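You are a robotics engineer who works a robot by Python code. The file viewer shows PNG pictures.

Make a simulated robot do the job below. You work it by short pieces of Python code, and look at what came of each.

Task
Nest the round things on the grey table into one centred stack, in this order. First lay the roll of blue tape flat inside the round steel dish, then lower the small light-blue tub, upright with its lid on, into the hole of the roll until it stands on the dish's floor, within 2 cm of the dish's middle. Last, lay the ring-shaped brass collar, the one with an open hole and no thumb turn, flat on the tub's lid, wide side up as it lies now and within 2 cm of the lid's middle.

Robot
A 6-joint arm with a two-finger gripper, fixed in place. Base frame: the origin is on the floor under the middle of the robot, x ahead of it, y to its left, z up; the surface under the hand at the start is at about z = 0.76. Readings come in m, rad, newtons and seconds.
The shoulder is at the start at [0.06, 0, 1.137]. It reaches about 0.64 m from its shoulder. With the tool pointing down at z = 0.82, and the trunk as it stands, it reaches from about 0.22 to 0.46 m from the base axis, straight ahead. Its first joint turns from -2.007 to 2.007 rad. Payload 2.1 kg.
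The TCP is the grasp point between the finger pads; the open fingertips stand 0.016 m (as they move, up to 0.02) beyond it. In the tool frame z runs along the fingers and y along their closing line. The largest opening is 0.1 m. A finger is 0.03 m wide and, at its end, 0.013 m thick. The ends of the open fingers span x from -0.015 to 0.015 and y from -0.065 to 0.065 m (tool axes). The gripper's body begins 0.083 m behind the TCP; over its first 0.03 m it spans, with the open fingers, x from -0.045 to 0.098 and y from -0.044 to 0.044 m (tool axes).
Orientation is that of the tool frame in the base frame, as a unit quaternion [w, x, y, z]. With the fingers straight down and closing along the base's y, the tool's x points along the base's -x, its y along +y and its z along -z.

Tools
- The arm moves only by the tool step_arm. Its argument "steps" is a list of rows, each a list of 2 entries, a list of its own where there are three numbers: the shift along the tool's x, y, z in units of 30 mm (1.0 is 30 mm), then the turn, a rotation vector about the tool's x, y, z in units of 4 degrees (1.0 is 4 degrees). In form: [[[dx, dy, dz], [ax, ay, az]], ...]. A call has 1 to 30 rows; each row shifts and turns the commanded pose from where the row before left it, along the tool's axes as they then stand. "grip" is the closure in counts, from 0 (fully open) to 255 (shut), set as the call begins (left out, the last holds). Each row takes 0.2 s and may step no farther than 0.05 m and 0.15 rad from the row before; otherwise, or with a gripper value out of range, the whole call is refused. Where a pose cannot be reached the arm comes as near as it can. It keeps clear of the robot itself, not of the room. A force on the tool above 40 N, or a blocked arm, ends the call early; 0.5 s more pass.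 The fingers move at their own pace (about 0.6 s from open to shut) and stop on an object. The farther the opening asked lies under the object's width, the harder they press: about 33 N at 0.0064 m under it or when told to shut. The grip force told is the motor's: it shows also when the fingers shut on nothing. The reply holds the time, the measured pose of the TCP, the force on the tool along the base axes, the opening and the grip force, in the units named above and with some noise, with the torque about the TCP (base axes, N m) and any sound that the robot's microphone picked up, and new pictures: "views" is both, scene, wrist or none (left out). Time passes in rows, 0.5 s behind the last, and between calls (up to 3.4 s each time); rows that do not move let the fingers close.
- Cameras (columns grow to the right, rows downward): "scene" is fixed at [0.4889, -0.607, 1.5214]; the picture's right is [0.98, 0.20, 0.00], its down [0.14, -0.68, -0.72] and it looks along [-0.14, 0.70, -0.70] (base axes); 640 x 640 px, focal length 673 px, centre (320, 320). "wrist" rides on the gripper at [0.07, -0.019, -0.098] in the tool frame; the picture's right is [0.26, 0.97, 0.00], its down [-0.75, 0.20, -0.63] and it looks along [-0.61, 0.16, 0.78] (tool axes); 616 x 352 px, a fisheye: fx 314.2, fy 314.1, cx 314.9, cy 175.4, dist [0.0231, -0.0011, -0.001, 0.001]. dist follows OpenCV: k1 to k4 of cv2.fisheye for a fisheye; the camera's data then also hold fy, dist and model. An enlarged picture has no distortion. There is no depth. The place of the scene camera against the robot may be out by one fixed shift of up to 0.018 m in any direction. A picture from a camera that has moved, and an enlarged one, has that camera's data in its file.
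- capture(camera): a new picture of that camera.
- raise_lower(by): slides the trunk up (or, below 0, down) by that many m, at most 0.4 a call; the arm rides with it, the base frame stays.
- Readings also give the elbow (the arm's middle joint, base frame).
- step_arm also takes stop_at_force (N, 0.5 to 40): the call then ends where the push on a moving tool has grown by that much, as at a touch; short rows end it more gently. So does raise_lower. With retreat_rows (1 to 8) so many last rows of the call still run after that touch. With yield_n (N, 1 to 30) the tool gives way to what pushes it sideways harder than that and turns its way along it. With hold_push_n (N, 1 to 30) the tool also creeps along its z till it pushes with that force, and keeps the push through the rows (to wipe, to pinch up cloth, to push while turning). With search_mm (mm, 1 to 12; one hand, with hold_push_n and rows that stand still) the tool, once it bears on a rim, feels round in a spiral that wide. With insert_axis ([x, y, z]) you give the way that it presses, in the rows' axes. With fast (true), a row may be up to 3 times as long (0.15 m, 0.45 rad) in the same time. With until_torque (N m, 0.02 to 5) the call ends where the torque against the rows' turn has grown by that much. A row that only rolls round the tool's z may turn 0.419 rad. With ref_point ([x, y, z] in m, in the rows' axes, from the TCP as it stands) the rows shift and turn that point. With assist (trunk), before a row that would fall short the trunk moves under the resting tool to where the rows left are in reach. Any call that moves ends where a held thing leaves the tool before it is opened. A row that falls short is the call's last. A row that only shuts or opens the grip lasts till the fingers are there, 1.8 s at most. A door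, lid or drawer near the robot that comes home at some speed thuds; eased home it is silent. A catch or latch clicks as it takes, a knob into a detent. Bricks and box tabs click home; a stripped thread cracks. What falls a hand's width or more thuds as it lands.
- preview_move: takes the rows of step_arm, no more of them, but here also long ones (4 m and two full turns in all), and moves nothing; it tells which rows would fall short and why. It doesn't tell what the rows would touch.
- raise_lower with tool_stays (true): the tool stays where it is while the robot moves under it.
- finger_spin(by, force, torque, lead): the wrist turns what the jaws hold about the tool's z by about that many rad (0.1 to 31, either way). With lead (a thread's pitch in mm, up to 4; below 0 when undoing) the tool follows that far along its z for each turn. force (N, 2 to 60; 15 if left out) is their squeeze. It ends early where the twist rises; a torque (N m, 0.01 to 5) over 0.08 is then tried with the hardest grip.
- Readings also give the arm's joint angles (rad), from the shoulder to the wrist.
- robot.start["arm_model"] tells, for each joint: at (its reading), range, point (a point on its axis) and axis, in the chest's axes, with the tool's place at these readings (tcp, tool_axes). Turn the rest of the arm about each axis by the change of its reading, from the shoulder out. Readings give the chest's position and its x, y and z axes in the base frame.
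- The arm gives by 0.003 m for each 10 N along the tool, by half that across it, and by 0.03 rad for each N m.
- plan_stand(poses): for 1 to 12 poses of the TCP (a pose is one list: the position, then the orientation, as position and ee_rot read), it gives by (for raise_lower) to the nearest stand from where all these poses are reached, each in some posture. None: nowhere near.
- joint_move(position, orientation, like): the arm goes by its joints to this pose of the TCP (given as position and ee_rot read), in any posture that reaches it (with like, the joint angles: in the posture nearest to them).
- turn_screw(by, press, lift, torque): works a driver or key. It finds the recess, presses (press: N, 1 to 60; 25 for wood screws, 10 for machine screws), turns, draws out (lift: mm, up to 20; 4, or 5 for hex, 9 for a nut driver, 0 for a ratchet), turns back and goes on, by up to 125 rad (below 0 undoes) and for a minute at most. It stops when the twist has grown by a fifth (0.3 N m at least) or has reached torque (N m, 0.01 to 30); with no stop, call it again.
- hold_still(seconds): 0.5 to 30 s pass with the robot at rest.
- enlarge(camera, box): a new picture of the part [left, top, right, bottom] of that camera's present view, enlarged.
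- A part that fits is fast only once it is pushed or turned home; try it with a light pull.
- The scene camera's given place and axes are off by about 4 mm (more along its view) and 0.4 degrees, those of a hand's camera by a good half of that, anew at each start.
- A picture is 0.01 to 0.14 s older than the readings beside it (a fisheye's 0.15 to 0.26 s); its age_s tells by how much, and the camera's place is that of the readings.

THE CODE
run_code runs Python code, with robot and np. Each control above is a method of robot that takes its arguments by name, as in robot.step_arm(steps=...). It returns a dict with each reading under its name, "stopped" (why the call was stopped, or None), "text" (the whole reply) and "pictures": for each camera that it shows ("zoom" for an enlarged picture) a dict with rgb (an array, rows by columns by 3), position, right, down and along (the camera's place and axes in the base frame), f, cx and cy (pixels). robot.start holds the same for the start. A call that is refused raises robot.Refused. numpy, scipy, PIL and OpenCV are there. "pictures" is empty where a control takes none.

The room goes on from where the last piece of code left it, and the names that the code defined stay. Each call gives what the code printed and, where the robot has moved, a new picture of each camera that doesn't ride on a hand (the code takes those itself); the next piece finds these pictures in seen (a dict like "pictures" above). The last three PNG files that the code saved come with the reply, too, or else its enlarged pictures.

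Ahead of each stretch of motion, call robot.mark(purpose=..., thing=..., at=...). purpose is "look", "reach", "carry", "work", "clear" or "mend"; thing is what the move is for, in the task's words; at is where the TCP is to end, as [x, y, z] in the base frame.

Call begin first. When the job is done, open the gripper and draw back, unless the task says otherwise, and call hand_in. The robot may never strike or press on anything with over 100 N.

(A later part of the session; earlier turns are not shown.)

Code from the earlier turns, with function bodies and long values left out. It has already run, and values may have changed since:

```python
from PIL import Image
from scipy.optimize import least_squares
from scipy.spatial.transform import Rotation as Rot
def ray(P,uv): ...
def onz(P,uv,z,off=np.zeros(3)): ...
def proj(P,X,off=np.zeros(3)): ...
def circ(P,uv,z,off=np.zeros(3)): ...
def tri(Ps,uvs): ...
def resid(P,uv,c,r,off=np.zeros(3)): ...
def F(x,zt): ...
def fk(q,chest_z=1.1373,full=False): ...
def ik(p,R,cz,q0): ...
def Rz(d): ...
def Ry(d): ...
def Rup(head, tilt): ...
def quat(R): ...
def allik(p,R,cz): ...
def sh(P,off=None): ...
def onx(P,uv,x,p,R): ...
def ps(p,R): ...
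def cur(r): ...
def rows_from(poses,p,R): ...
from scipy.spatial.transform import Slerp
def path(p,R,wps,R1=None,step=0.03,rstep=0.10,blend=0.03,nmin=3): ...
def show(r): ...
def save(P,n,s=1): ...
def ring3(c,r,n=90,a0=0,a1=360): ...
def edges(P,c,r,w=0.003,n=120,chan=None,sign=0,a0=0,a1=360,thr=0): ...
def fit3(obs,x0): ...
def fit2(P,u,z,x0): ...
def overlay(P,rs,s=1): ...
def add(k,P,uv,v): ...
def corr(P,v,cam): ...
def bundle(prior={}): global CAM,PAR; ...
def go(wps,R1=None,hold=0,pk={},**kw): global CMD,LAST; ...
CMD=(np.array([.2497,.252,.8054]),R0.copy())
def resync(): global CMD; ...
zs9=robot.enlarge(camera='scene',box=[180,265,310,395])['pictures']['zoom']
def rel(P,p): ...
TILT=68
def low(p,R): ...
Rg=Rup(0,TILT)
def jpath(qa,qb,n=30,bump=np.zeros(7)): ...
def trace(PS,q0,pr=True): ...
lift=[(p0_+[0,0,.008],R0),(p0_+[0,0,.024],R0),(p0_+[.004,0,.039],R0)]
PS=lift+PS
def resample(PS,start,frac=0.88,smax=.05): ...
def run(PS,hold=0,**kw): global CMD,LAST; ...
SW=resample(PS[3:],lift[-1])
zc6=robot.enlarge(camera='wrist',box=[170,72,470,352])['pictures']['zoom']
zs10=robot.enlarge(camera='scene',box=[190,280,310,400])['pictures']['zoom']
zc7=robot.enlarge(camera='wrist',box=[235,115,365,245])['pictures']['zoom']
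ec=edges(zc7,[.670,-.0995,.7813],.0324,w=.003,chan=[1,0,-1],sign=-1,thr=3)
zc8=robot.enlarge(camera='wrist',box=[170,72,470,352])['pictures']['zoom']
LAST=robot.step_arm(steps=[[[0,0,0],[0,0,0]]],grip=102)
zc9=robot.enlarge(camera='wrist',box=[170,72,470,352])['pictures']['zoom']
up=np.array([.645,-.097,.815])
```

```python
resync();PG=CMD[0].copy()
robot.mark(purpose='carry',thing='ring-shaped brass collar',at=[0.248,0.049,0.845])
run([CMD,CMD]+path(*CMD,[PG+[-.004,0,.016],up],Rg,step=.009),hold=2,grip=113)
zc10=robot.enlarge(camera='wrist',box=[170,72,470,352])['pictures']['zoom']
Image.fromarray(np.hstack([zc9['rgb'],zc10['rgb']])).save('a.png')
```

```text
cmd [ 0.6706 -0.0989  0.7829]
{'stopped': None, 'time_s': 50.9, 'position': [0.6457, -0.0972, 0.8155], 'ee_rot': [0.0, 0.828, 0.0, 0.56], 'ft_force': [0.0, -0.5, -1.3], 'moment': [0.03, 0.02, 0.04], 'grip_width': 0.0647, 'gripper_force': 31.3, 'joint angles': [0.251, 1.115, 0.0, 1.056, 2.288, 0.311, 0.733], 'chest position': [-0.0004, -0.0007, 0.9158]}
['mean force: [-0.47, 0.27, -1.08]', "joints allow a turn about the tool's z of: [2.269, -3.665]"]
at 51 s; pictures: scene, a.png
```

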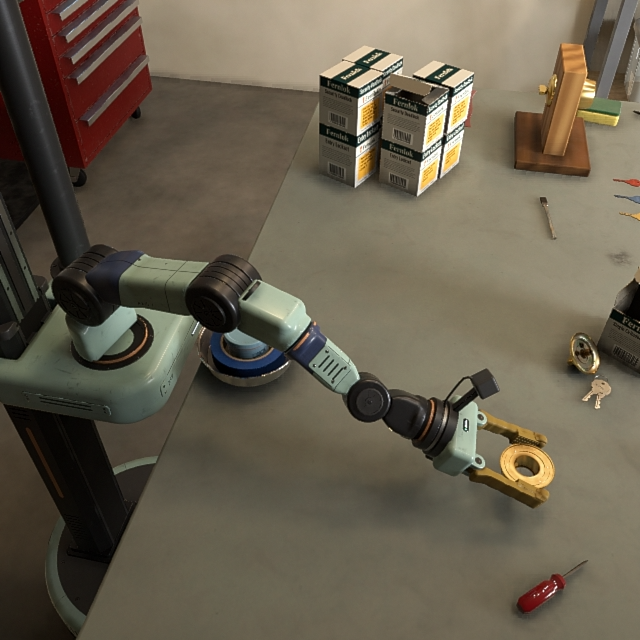

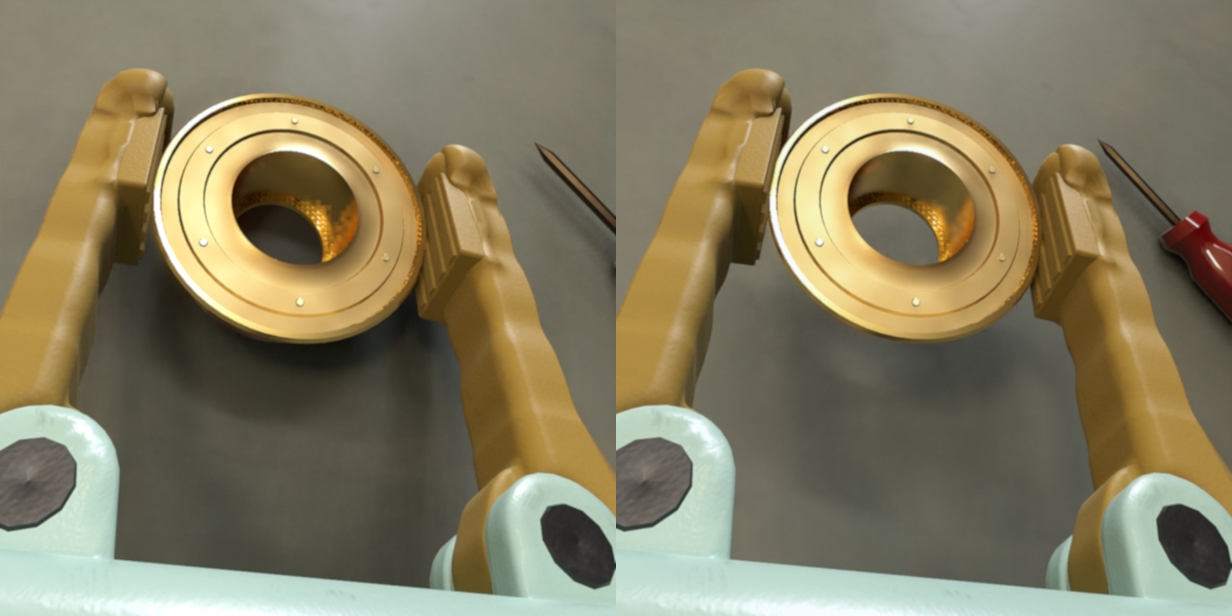

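```python
resync();Rp=Rup(80,TILT)
go([[.50,-.04,.868],[.33,.025,.874],[.248,.0487,.862]],Rp,hold=2,pk=dict(step=.026,blend=.1))
print(fk(LAST['joint angles'],LAST['chest position'][2])[0])
zc11=robot.enlarge(camera='wrist',box=[170,72,470,352])['pictures']['zoom']
LID=np.array([.248,.0505,.8225])
Image.fromarray(overlay(zc11,[(LID,.0298),([.2487,.0507,.7965],.041),([.2487,.0507,.7965],.0558)],1.5)).save('a.png')
zs11=robot.enlarge(camera='scene',box=[180,265,310,395])['pictures']['zoom'];save(zs11,'b.png',1.5)
```

```text
cmd [ 0.6451 -0.0974  0.8148]
{'stopped': None, 'time_s': 55.7, 'position': [0.2479, 0.0477, 0.8608], 'ee_rot': [-0.357, 0.634, 0.535, 0.428], 'ft_force': [0.5, 0.2, -1.8], 'moment': [-0.01, -0.01, -0.02], 'grip_width': 0.0647, 'gripper_force': 31.9, 'joint angles': [0.787, 0.368, 0.0, 2.361, 0.873, 1.44, 0.332], 'chest position': [0.0002, 0.0003, 0.9254]}
['mean force: [-0.46, 0.11, -0.54]', "joints allow a turn about the tool's z of: [2.618, -3.316]"]
[0.24754892 0.04853949 0.86327614]
at 56 s; pictures: scene, a.png, b.png
```

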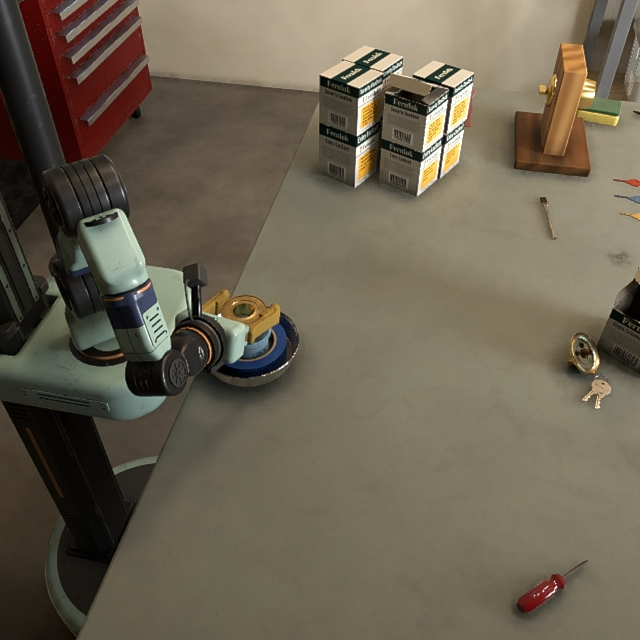

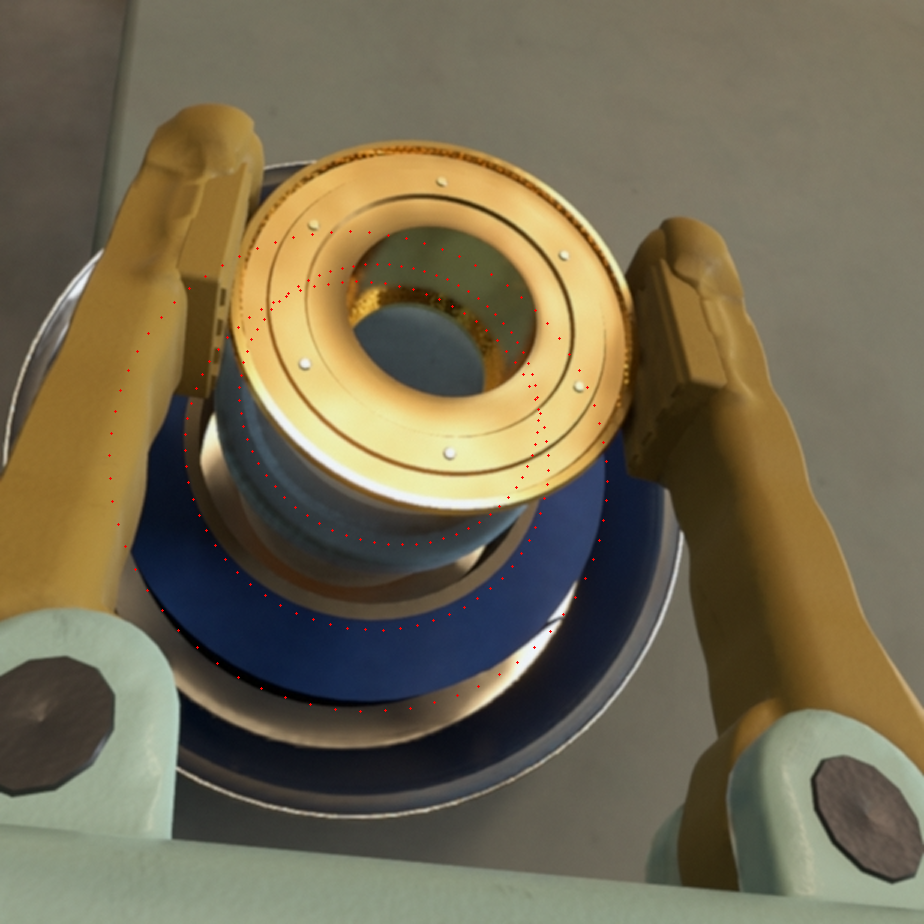

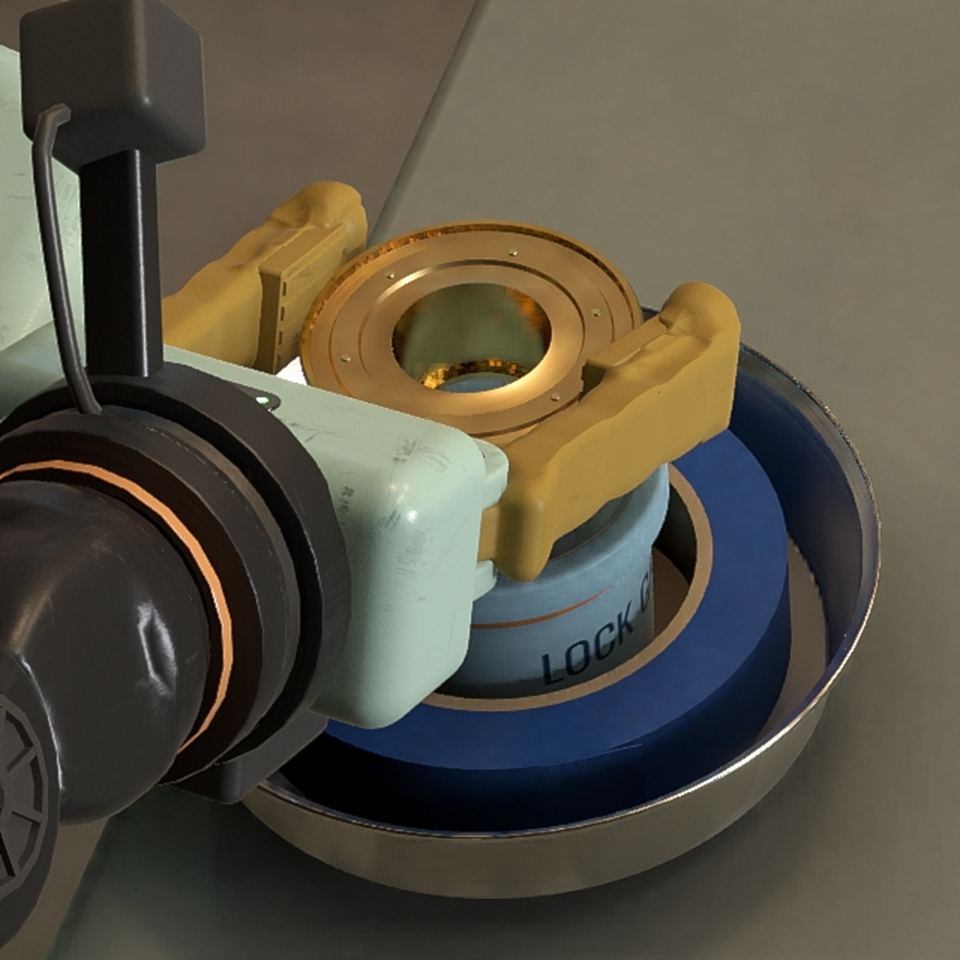

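```python
def fitz(P,u,r,x0):
    s=least_squares(lambda x:resid(P,u,x,r),x0,loss='cauchy',f_scale=2e-4);return s.x.round(4),round(float(np.median(np.abs(s.fun))),5)
ee=edges(zc11,[.2487,.053,.7965],.041,w=.003,chan=[-1,0,1],sign=1,thr=3,a0=170,a1=320,n=80)
print('tape',fitz(zc11,ee,.041,[.2487,.053,.7965]),[fit2(zc11,ee,z,[.25,.05,.04]) for z in (.794,.796)])
print('dish',fitz(zc11,np.array([(4,455),(360,819),(683,540),(300,161),(100,251),(600,715),(190,778)])/1.5,.0746,[.25,.05,.8]))
print('collar',fitz(zc11,np.array([(408,140),(230,310),(636,345),(458,512),(560,190),(290,172),(570,478)])/1.5,.0324,[.25,.05,.86]))
dots=np.array([(442,182),(564,255),(579,387),(450,453),(305,363),(313,225)])/1.5
for z in (.856,.858):print('dots',circ(zc11,dots,z))
print('lid outer',[circ(zc11,np.array([(217,385),(226,445),(275,523),(385,572),(480,548),(525,508)])/1.5,z) for z in (.8135,.8155)])
sc=corr(zs9,'s',CAM);sc11=corr(zs11,'s',CAM)
et=edges(sc,[.2487,.0507,.7965],.041,w=.003,chan=[-1,0,1],sign=1,thr=3,a0=170,a1=390,n=80)
print('scene tape',fit2(sc,et,.7965,[.25,.05,.04]))
print('scene collar',[circ(sc11,np.array([(513,253),(596,313),(555,398),(346,358),(391,275)])/1.5,z) for z in (.858,.860)])
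Image.fromarray(overlay(sc,[(LID,.0298),(LID-[0,0,.0025],.0275),(LID-[0,0,.002],.0343)],1.5)).save('a.png')
zl=robot.enlarge(camera='wrist',box=[220,150,390,320])['pictures']['zoom'];save(zl,'b.png',1.5)
```

```text
tape (array([0.2483, 0.0527, 0.7967]), 4e-05) [(array([0.2487, 0.0537, 0.0416]), 4e-05), (array([0.2484, 0.0529, 0.0412]), 4e-05)]
dish (array([0.2485, 0.0521, 0.7999]), 0.00011)
collar (array([0.2475, 0.0484, 0.8615]), 0.0001)
dots (array([0.2497, 0.0516, 0.0253]), 5e-05)
dots (array([0.2492, 0.0504, 0.0248]), 5e-05)
lid outer [(array([0.2494, 0.0533, 0.0353]), 0.00025), (array([0.2489, 0.0524, 0.0348]), 0.00025)]
scene tape (array([0.2489, 0.0515, 0.0411]), 4e-05)
scene collar [(array([0.247 , 0.0506, 0.024 ]), 7e-05), (array([0.2477, 0.0486, 0.0239]), 7e-05)]
at 56 s; pictures: a.png, b.png
```

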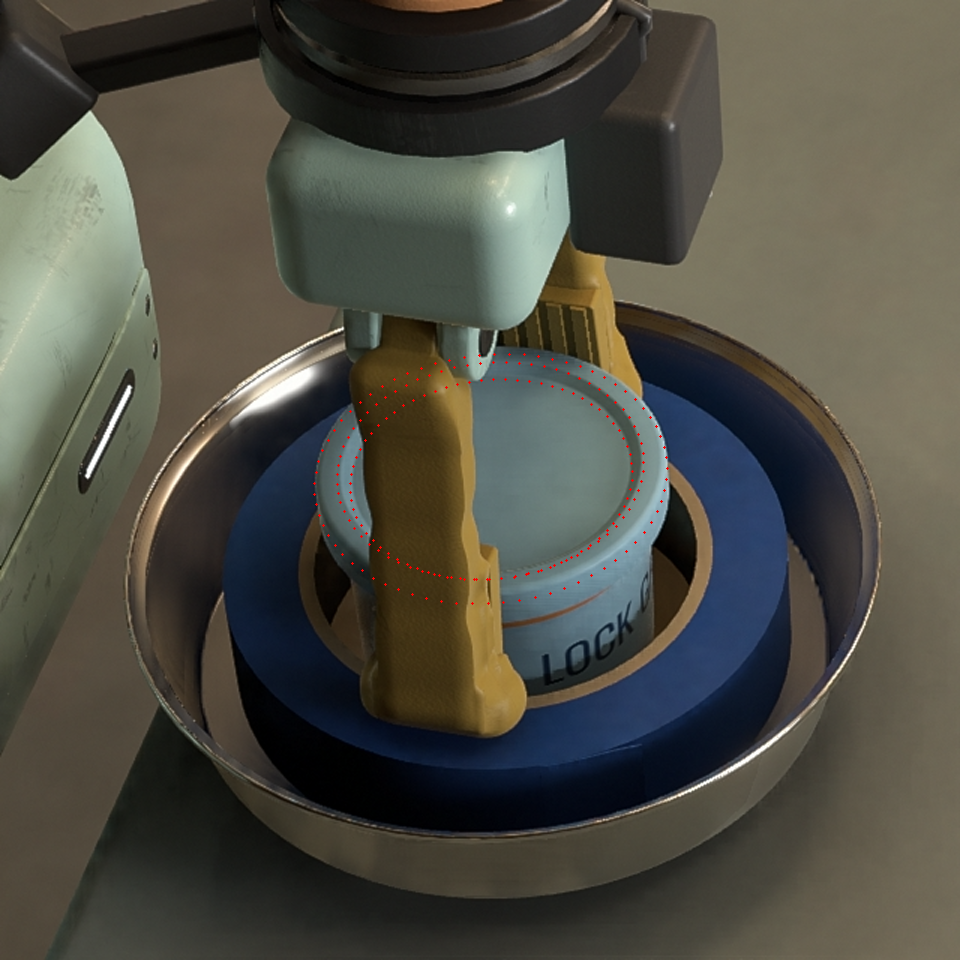

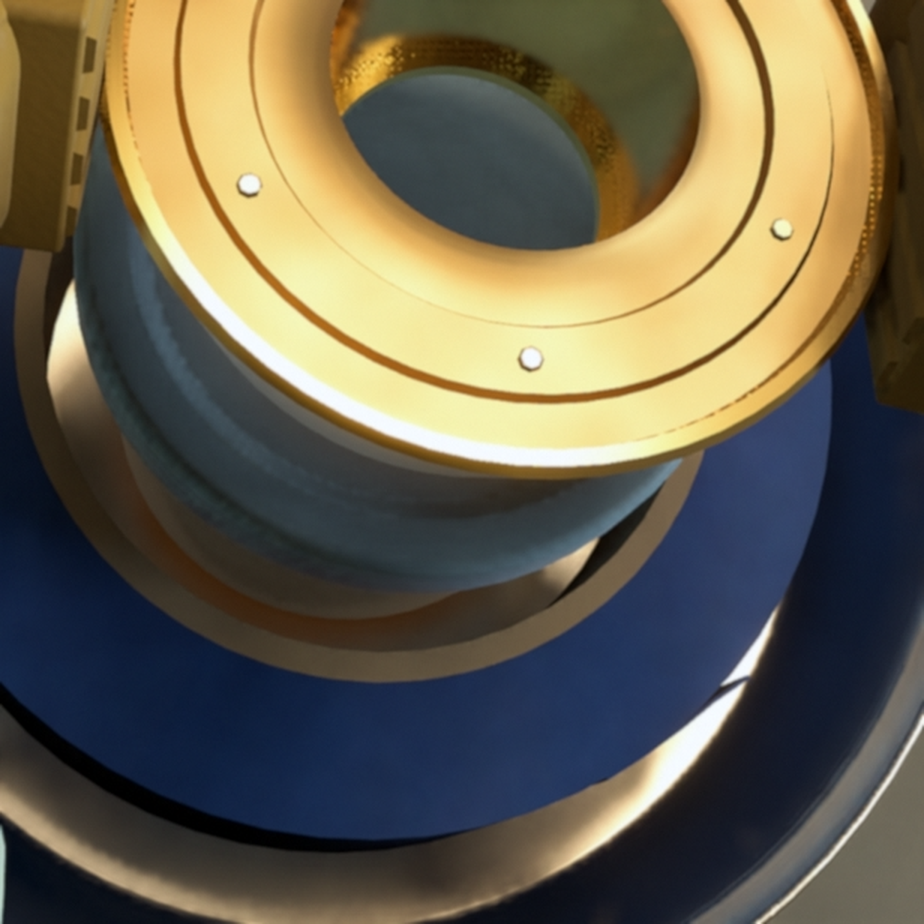

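```python
resync();p=CMD[0]+[.0003,.0033,0]
go([[p[0],p[1],.855],[p[0],p[1],.841]],Rp,pk=dict(step=.004,blend=.004),stop_at_force=3)
print(fk(LAST['joint angles'],LAST['chest position'][2])[0])
zc12=robot.enlarge(camera='wrist',box=[170,72,470,352])['pictures']['zoom'];save(zc12,'a.png',1.5)
zs12=robot.enlarge(camera='scene',box=[180,265,310,395])['pictures']['zoom'];save(zs12,'b.png',1.5)
```

```text
cmd [0.2477 0.0481 0.862 ]
{'stopped': "stopped in row 6: the force on the tool changed by as much as was asked; the commanded pose now lies on the row's line, as far along as the tool got", 'time_s': 57.5, 'position': [0.2488, 0.0528, 0.85], 'ee_rot': [-0.358, 0.634, 0.534, 0.43], 'ft_force': [0.1, 0.0, 0.1], 'moment': [-0.02, 0.03, 0.02], 'grip_width': 0.0647, 'gripper_force': 31.8, 'joint angles': [0.77, 0.419, 0.0, 2.379, 0.897, 1.393, 0.284], 'chest position': [0.0001, 0.0003, 0.9253]}
["joints allow a turn about the tool's z of: [2.618, -3.142]", "stopped in row 6: the force on the tool changed by as much as was asked; the commanded pose now lies on the row's line, as far along as the tool got"]
[0.24836815 0.05298436 0.85077221]
at 58 s; pictures: scene, a.png, b.png
```

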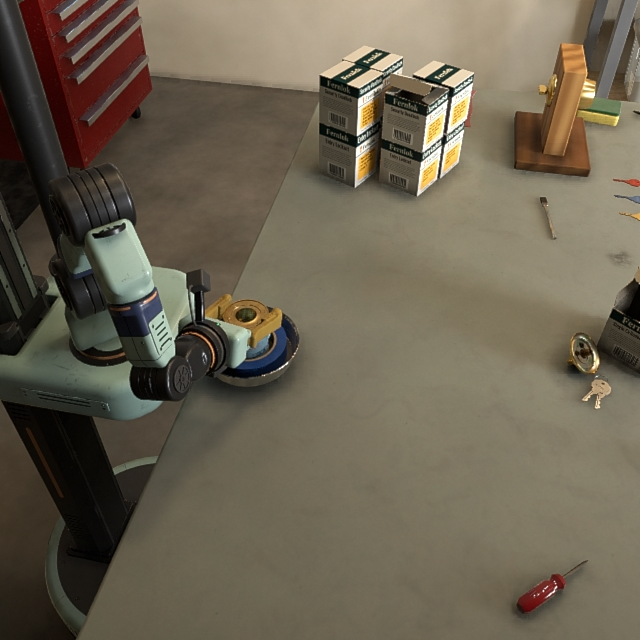

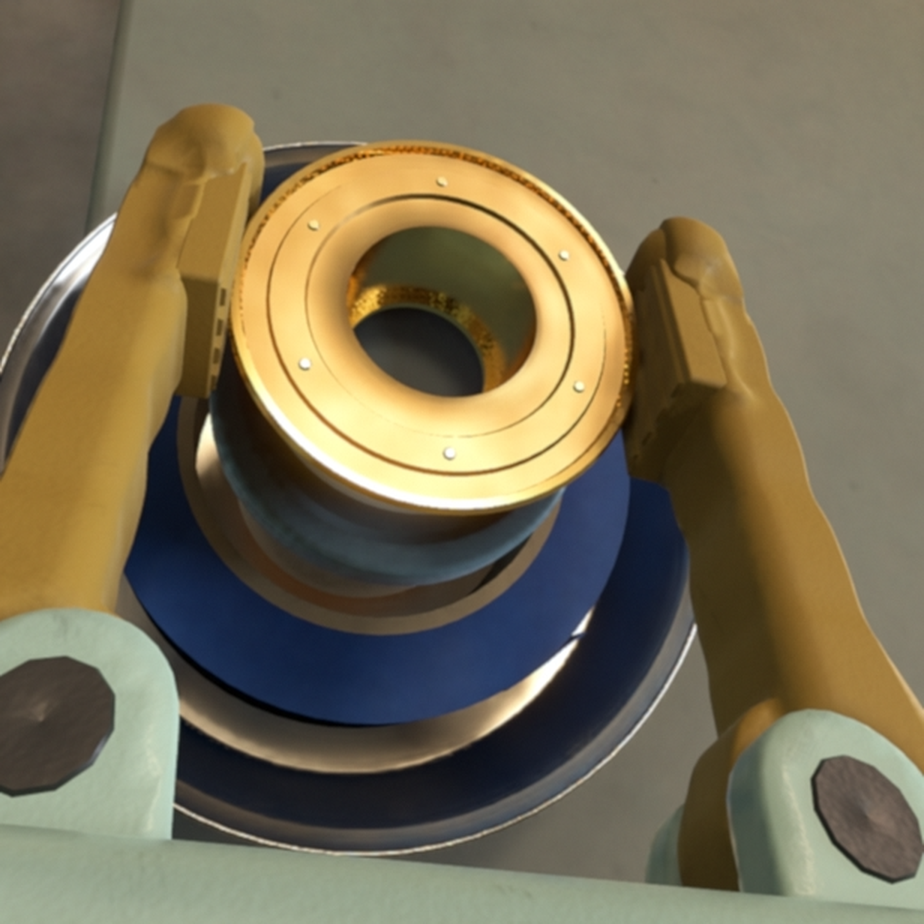

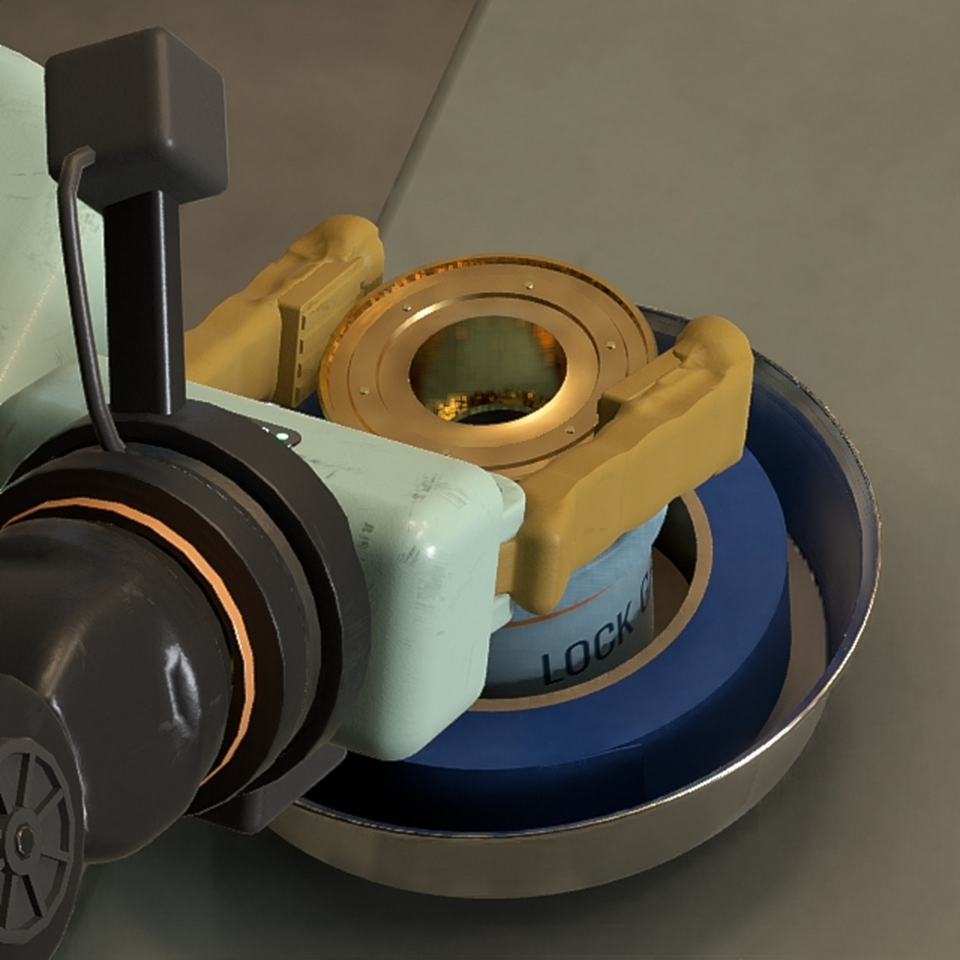

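```python
ee=edges(zc12,[.2487,.053,.7965],.041,w=.003,chan=[-1,0,1],sign=1,thr=3,a0=170,a1=320,n=80)
print('tape',fitz(zc12,ee,.041,[.2487,.053,.7965]))
print('collar',fitz(zc12,np.array([(408,140),(230,310),(636,345),(458,512),(560,190),(290,172),(570,478)])/1.5,.0324,[.25,.05,.86]))
resync();p=CMD[0];end=p+[.012,-.06,.09]
PSr=path(*CMD,[p+[0,-.012,.035],end],Rup(88,TILT),step=.022)
trace(PSr,LAST['joint angles']);pv=robot.preview_move(steps=rows_from(PSr,*CMD))['text'];print(pv)
assert pv.startswith('every')
robot.mark(purpose='clear',thing='ring-shaped brass collar',at=end.round(3).tolist())
LAST=robot.step_arm(steps=[[[0,0,0],[0,0,0]]],grip=0);show(LAST)
assert LAST['grip_width']>.09
run(PSr)
```

```text
tape (array([0.2491, 0.0516, 0.7961]), 4e-05)
collar (array([0.2495, 0.0524, 0.8491]), 5e-05)
cmd [0.2486 0.0529 0.8504]
[0.249 0.05  0.86 ] [ 0.15  0.92 -0.37] 0.84 [0.77 0.35 2.34 0.87 1.46 0.37] 0.0
[0.249 0.044 0.875] [ 0.13  0.92 -0.37] 0.854 [0.78 0.31 2.29 0.84 1.53 0.43] 0.0
[0.25  0.035 0.891] [ 0.11  0.92 -0.37] 0.871 [0.79 0.29 2.21 0.81 1.62 0.49] 0.0
[0.253 0.022 0.907] [ 0.09  0.92 -0.37] 0.887 [0.8  0.29 2.1  0.79 1.71 0.55] 0.0
[0.256 0.01  0.921] [ 0.06  0.93 -0.37] 0.901 [0.82 0.31 1.98 0.77 1.8  0.6 ] 0.0
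[ 0.259 -0.001  0.933] [ 0.04  0.93 -0.37] 0.913 [0.82 0.33 1.88 0.76 1.87 0.64] 0.0
[ 0.261 -0.007  0.94 ] [ 0.03  0.93 -0.37] 0.92 [0.83 0.35 1.82 0.76 1.91 0.66] 0.0
every row is in reach
{'stopped': None, 'time_s': 58.2, 'position': [0.2487, 0.0528, 0.8499], 'ee_rot': [-0.358, 0.634, 0.534, 0.43], 'ft_force': [1.0, -0.1, 0.5], 'moment': [0.02, 0.02, 0.01], 'grip_width': 0.0998, 'gripper_force': 0.0, 'joint angles': [0.77, 0.419, 0.0, 2.379, 0.897, 1.391, 0.283], 'chest position': [0.0001, 0.0003, 0.9254]}
['mean force: [0.16, 0.01, 0.22]', "joints allow a turn about the tool's z of: [2.618, -3.142]"]
{'stopped': None, 'time_s': 60.1, 'position': [0.2593, -0.0061, 0.9411], 'ee_rot': [-0.388, 0.595, 0.577, 0.402], 'ft_force': [-0.3, -0.1, 0.8], 'moment': [-0.01, -0.03, 0.0], 'grip_width': 0.0998, 'gripper_force': 0.0, 'joint angles': [0.829, 0.361, 0.0, 1.848, 0.749, 1.883, 0.628], 'chest position': [0.0002, 0.0003, 0.9254]}
["joints allow a turn about the tool's z of: [2.269, -3.491]"]
at 60 s; pictures: scene
```

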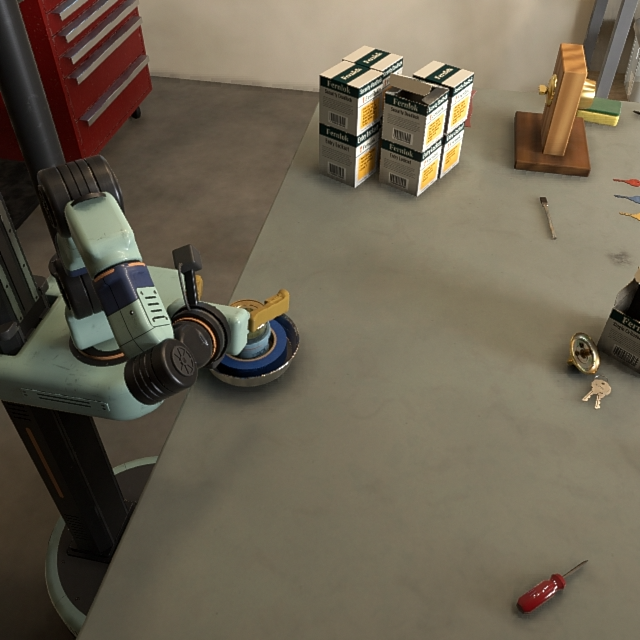

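```python
zf1=robot.enlarge(camera='wrist',box=[190,110,400,320])['pictures']['zoom']
zf2=robot.enlarge(camera='scene',box=[190,280,310,400])['pictures']['zoom'];save(zf2,'b.png',1.5)
ee=edges(zf1,[.2487,.052,.7965],.041,w=.003,chan=[-1,0,1],sign=1,thr=3,a0=170,a1=320,n=80)
t,_=fit2(zf1,ee,.7965,[.2487,.052,.041]);print('tape',t)
c=np.r_[t[:2],0]
Image.fromarray(overlay(zf1,[(c+[0,0,.7965],.041),(c+[0,0,.7995],.0746),(c+[0,0,.8155],.0345),(c+[0,0,.847],.0324)],1.5)).save('a.png')
```

```text
tape [0.2487 0.0541 0.0412]
at 60 s; pictures: b.png, a.png
```

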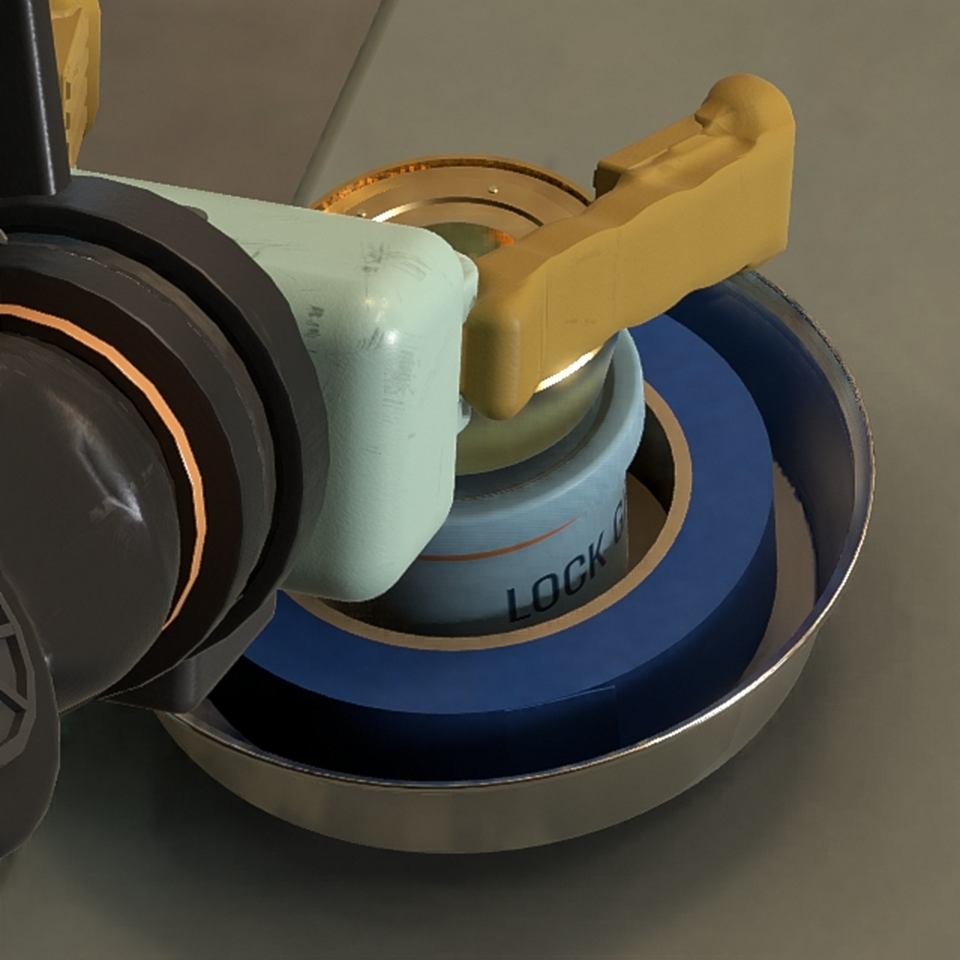

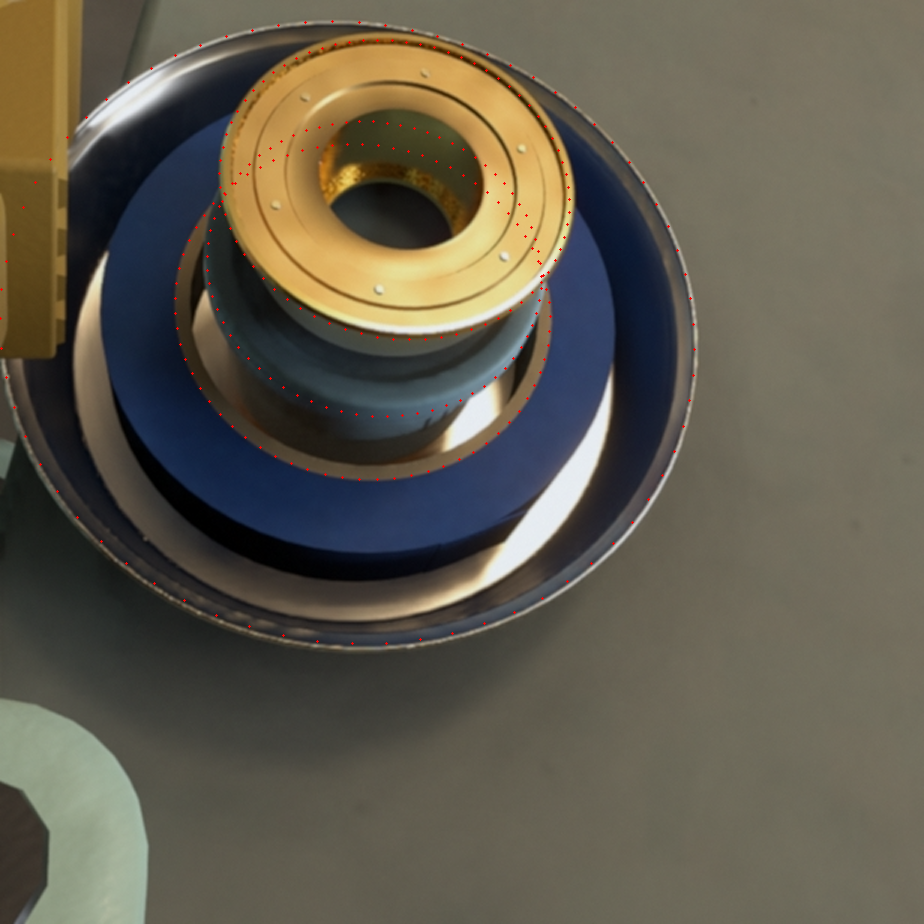

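Request:
hand_in()

```text
Handed in.
```

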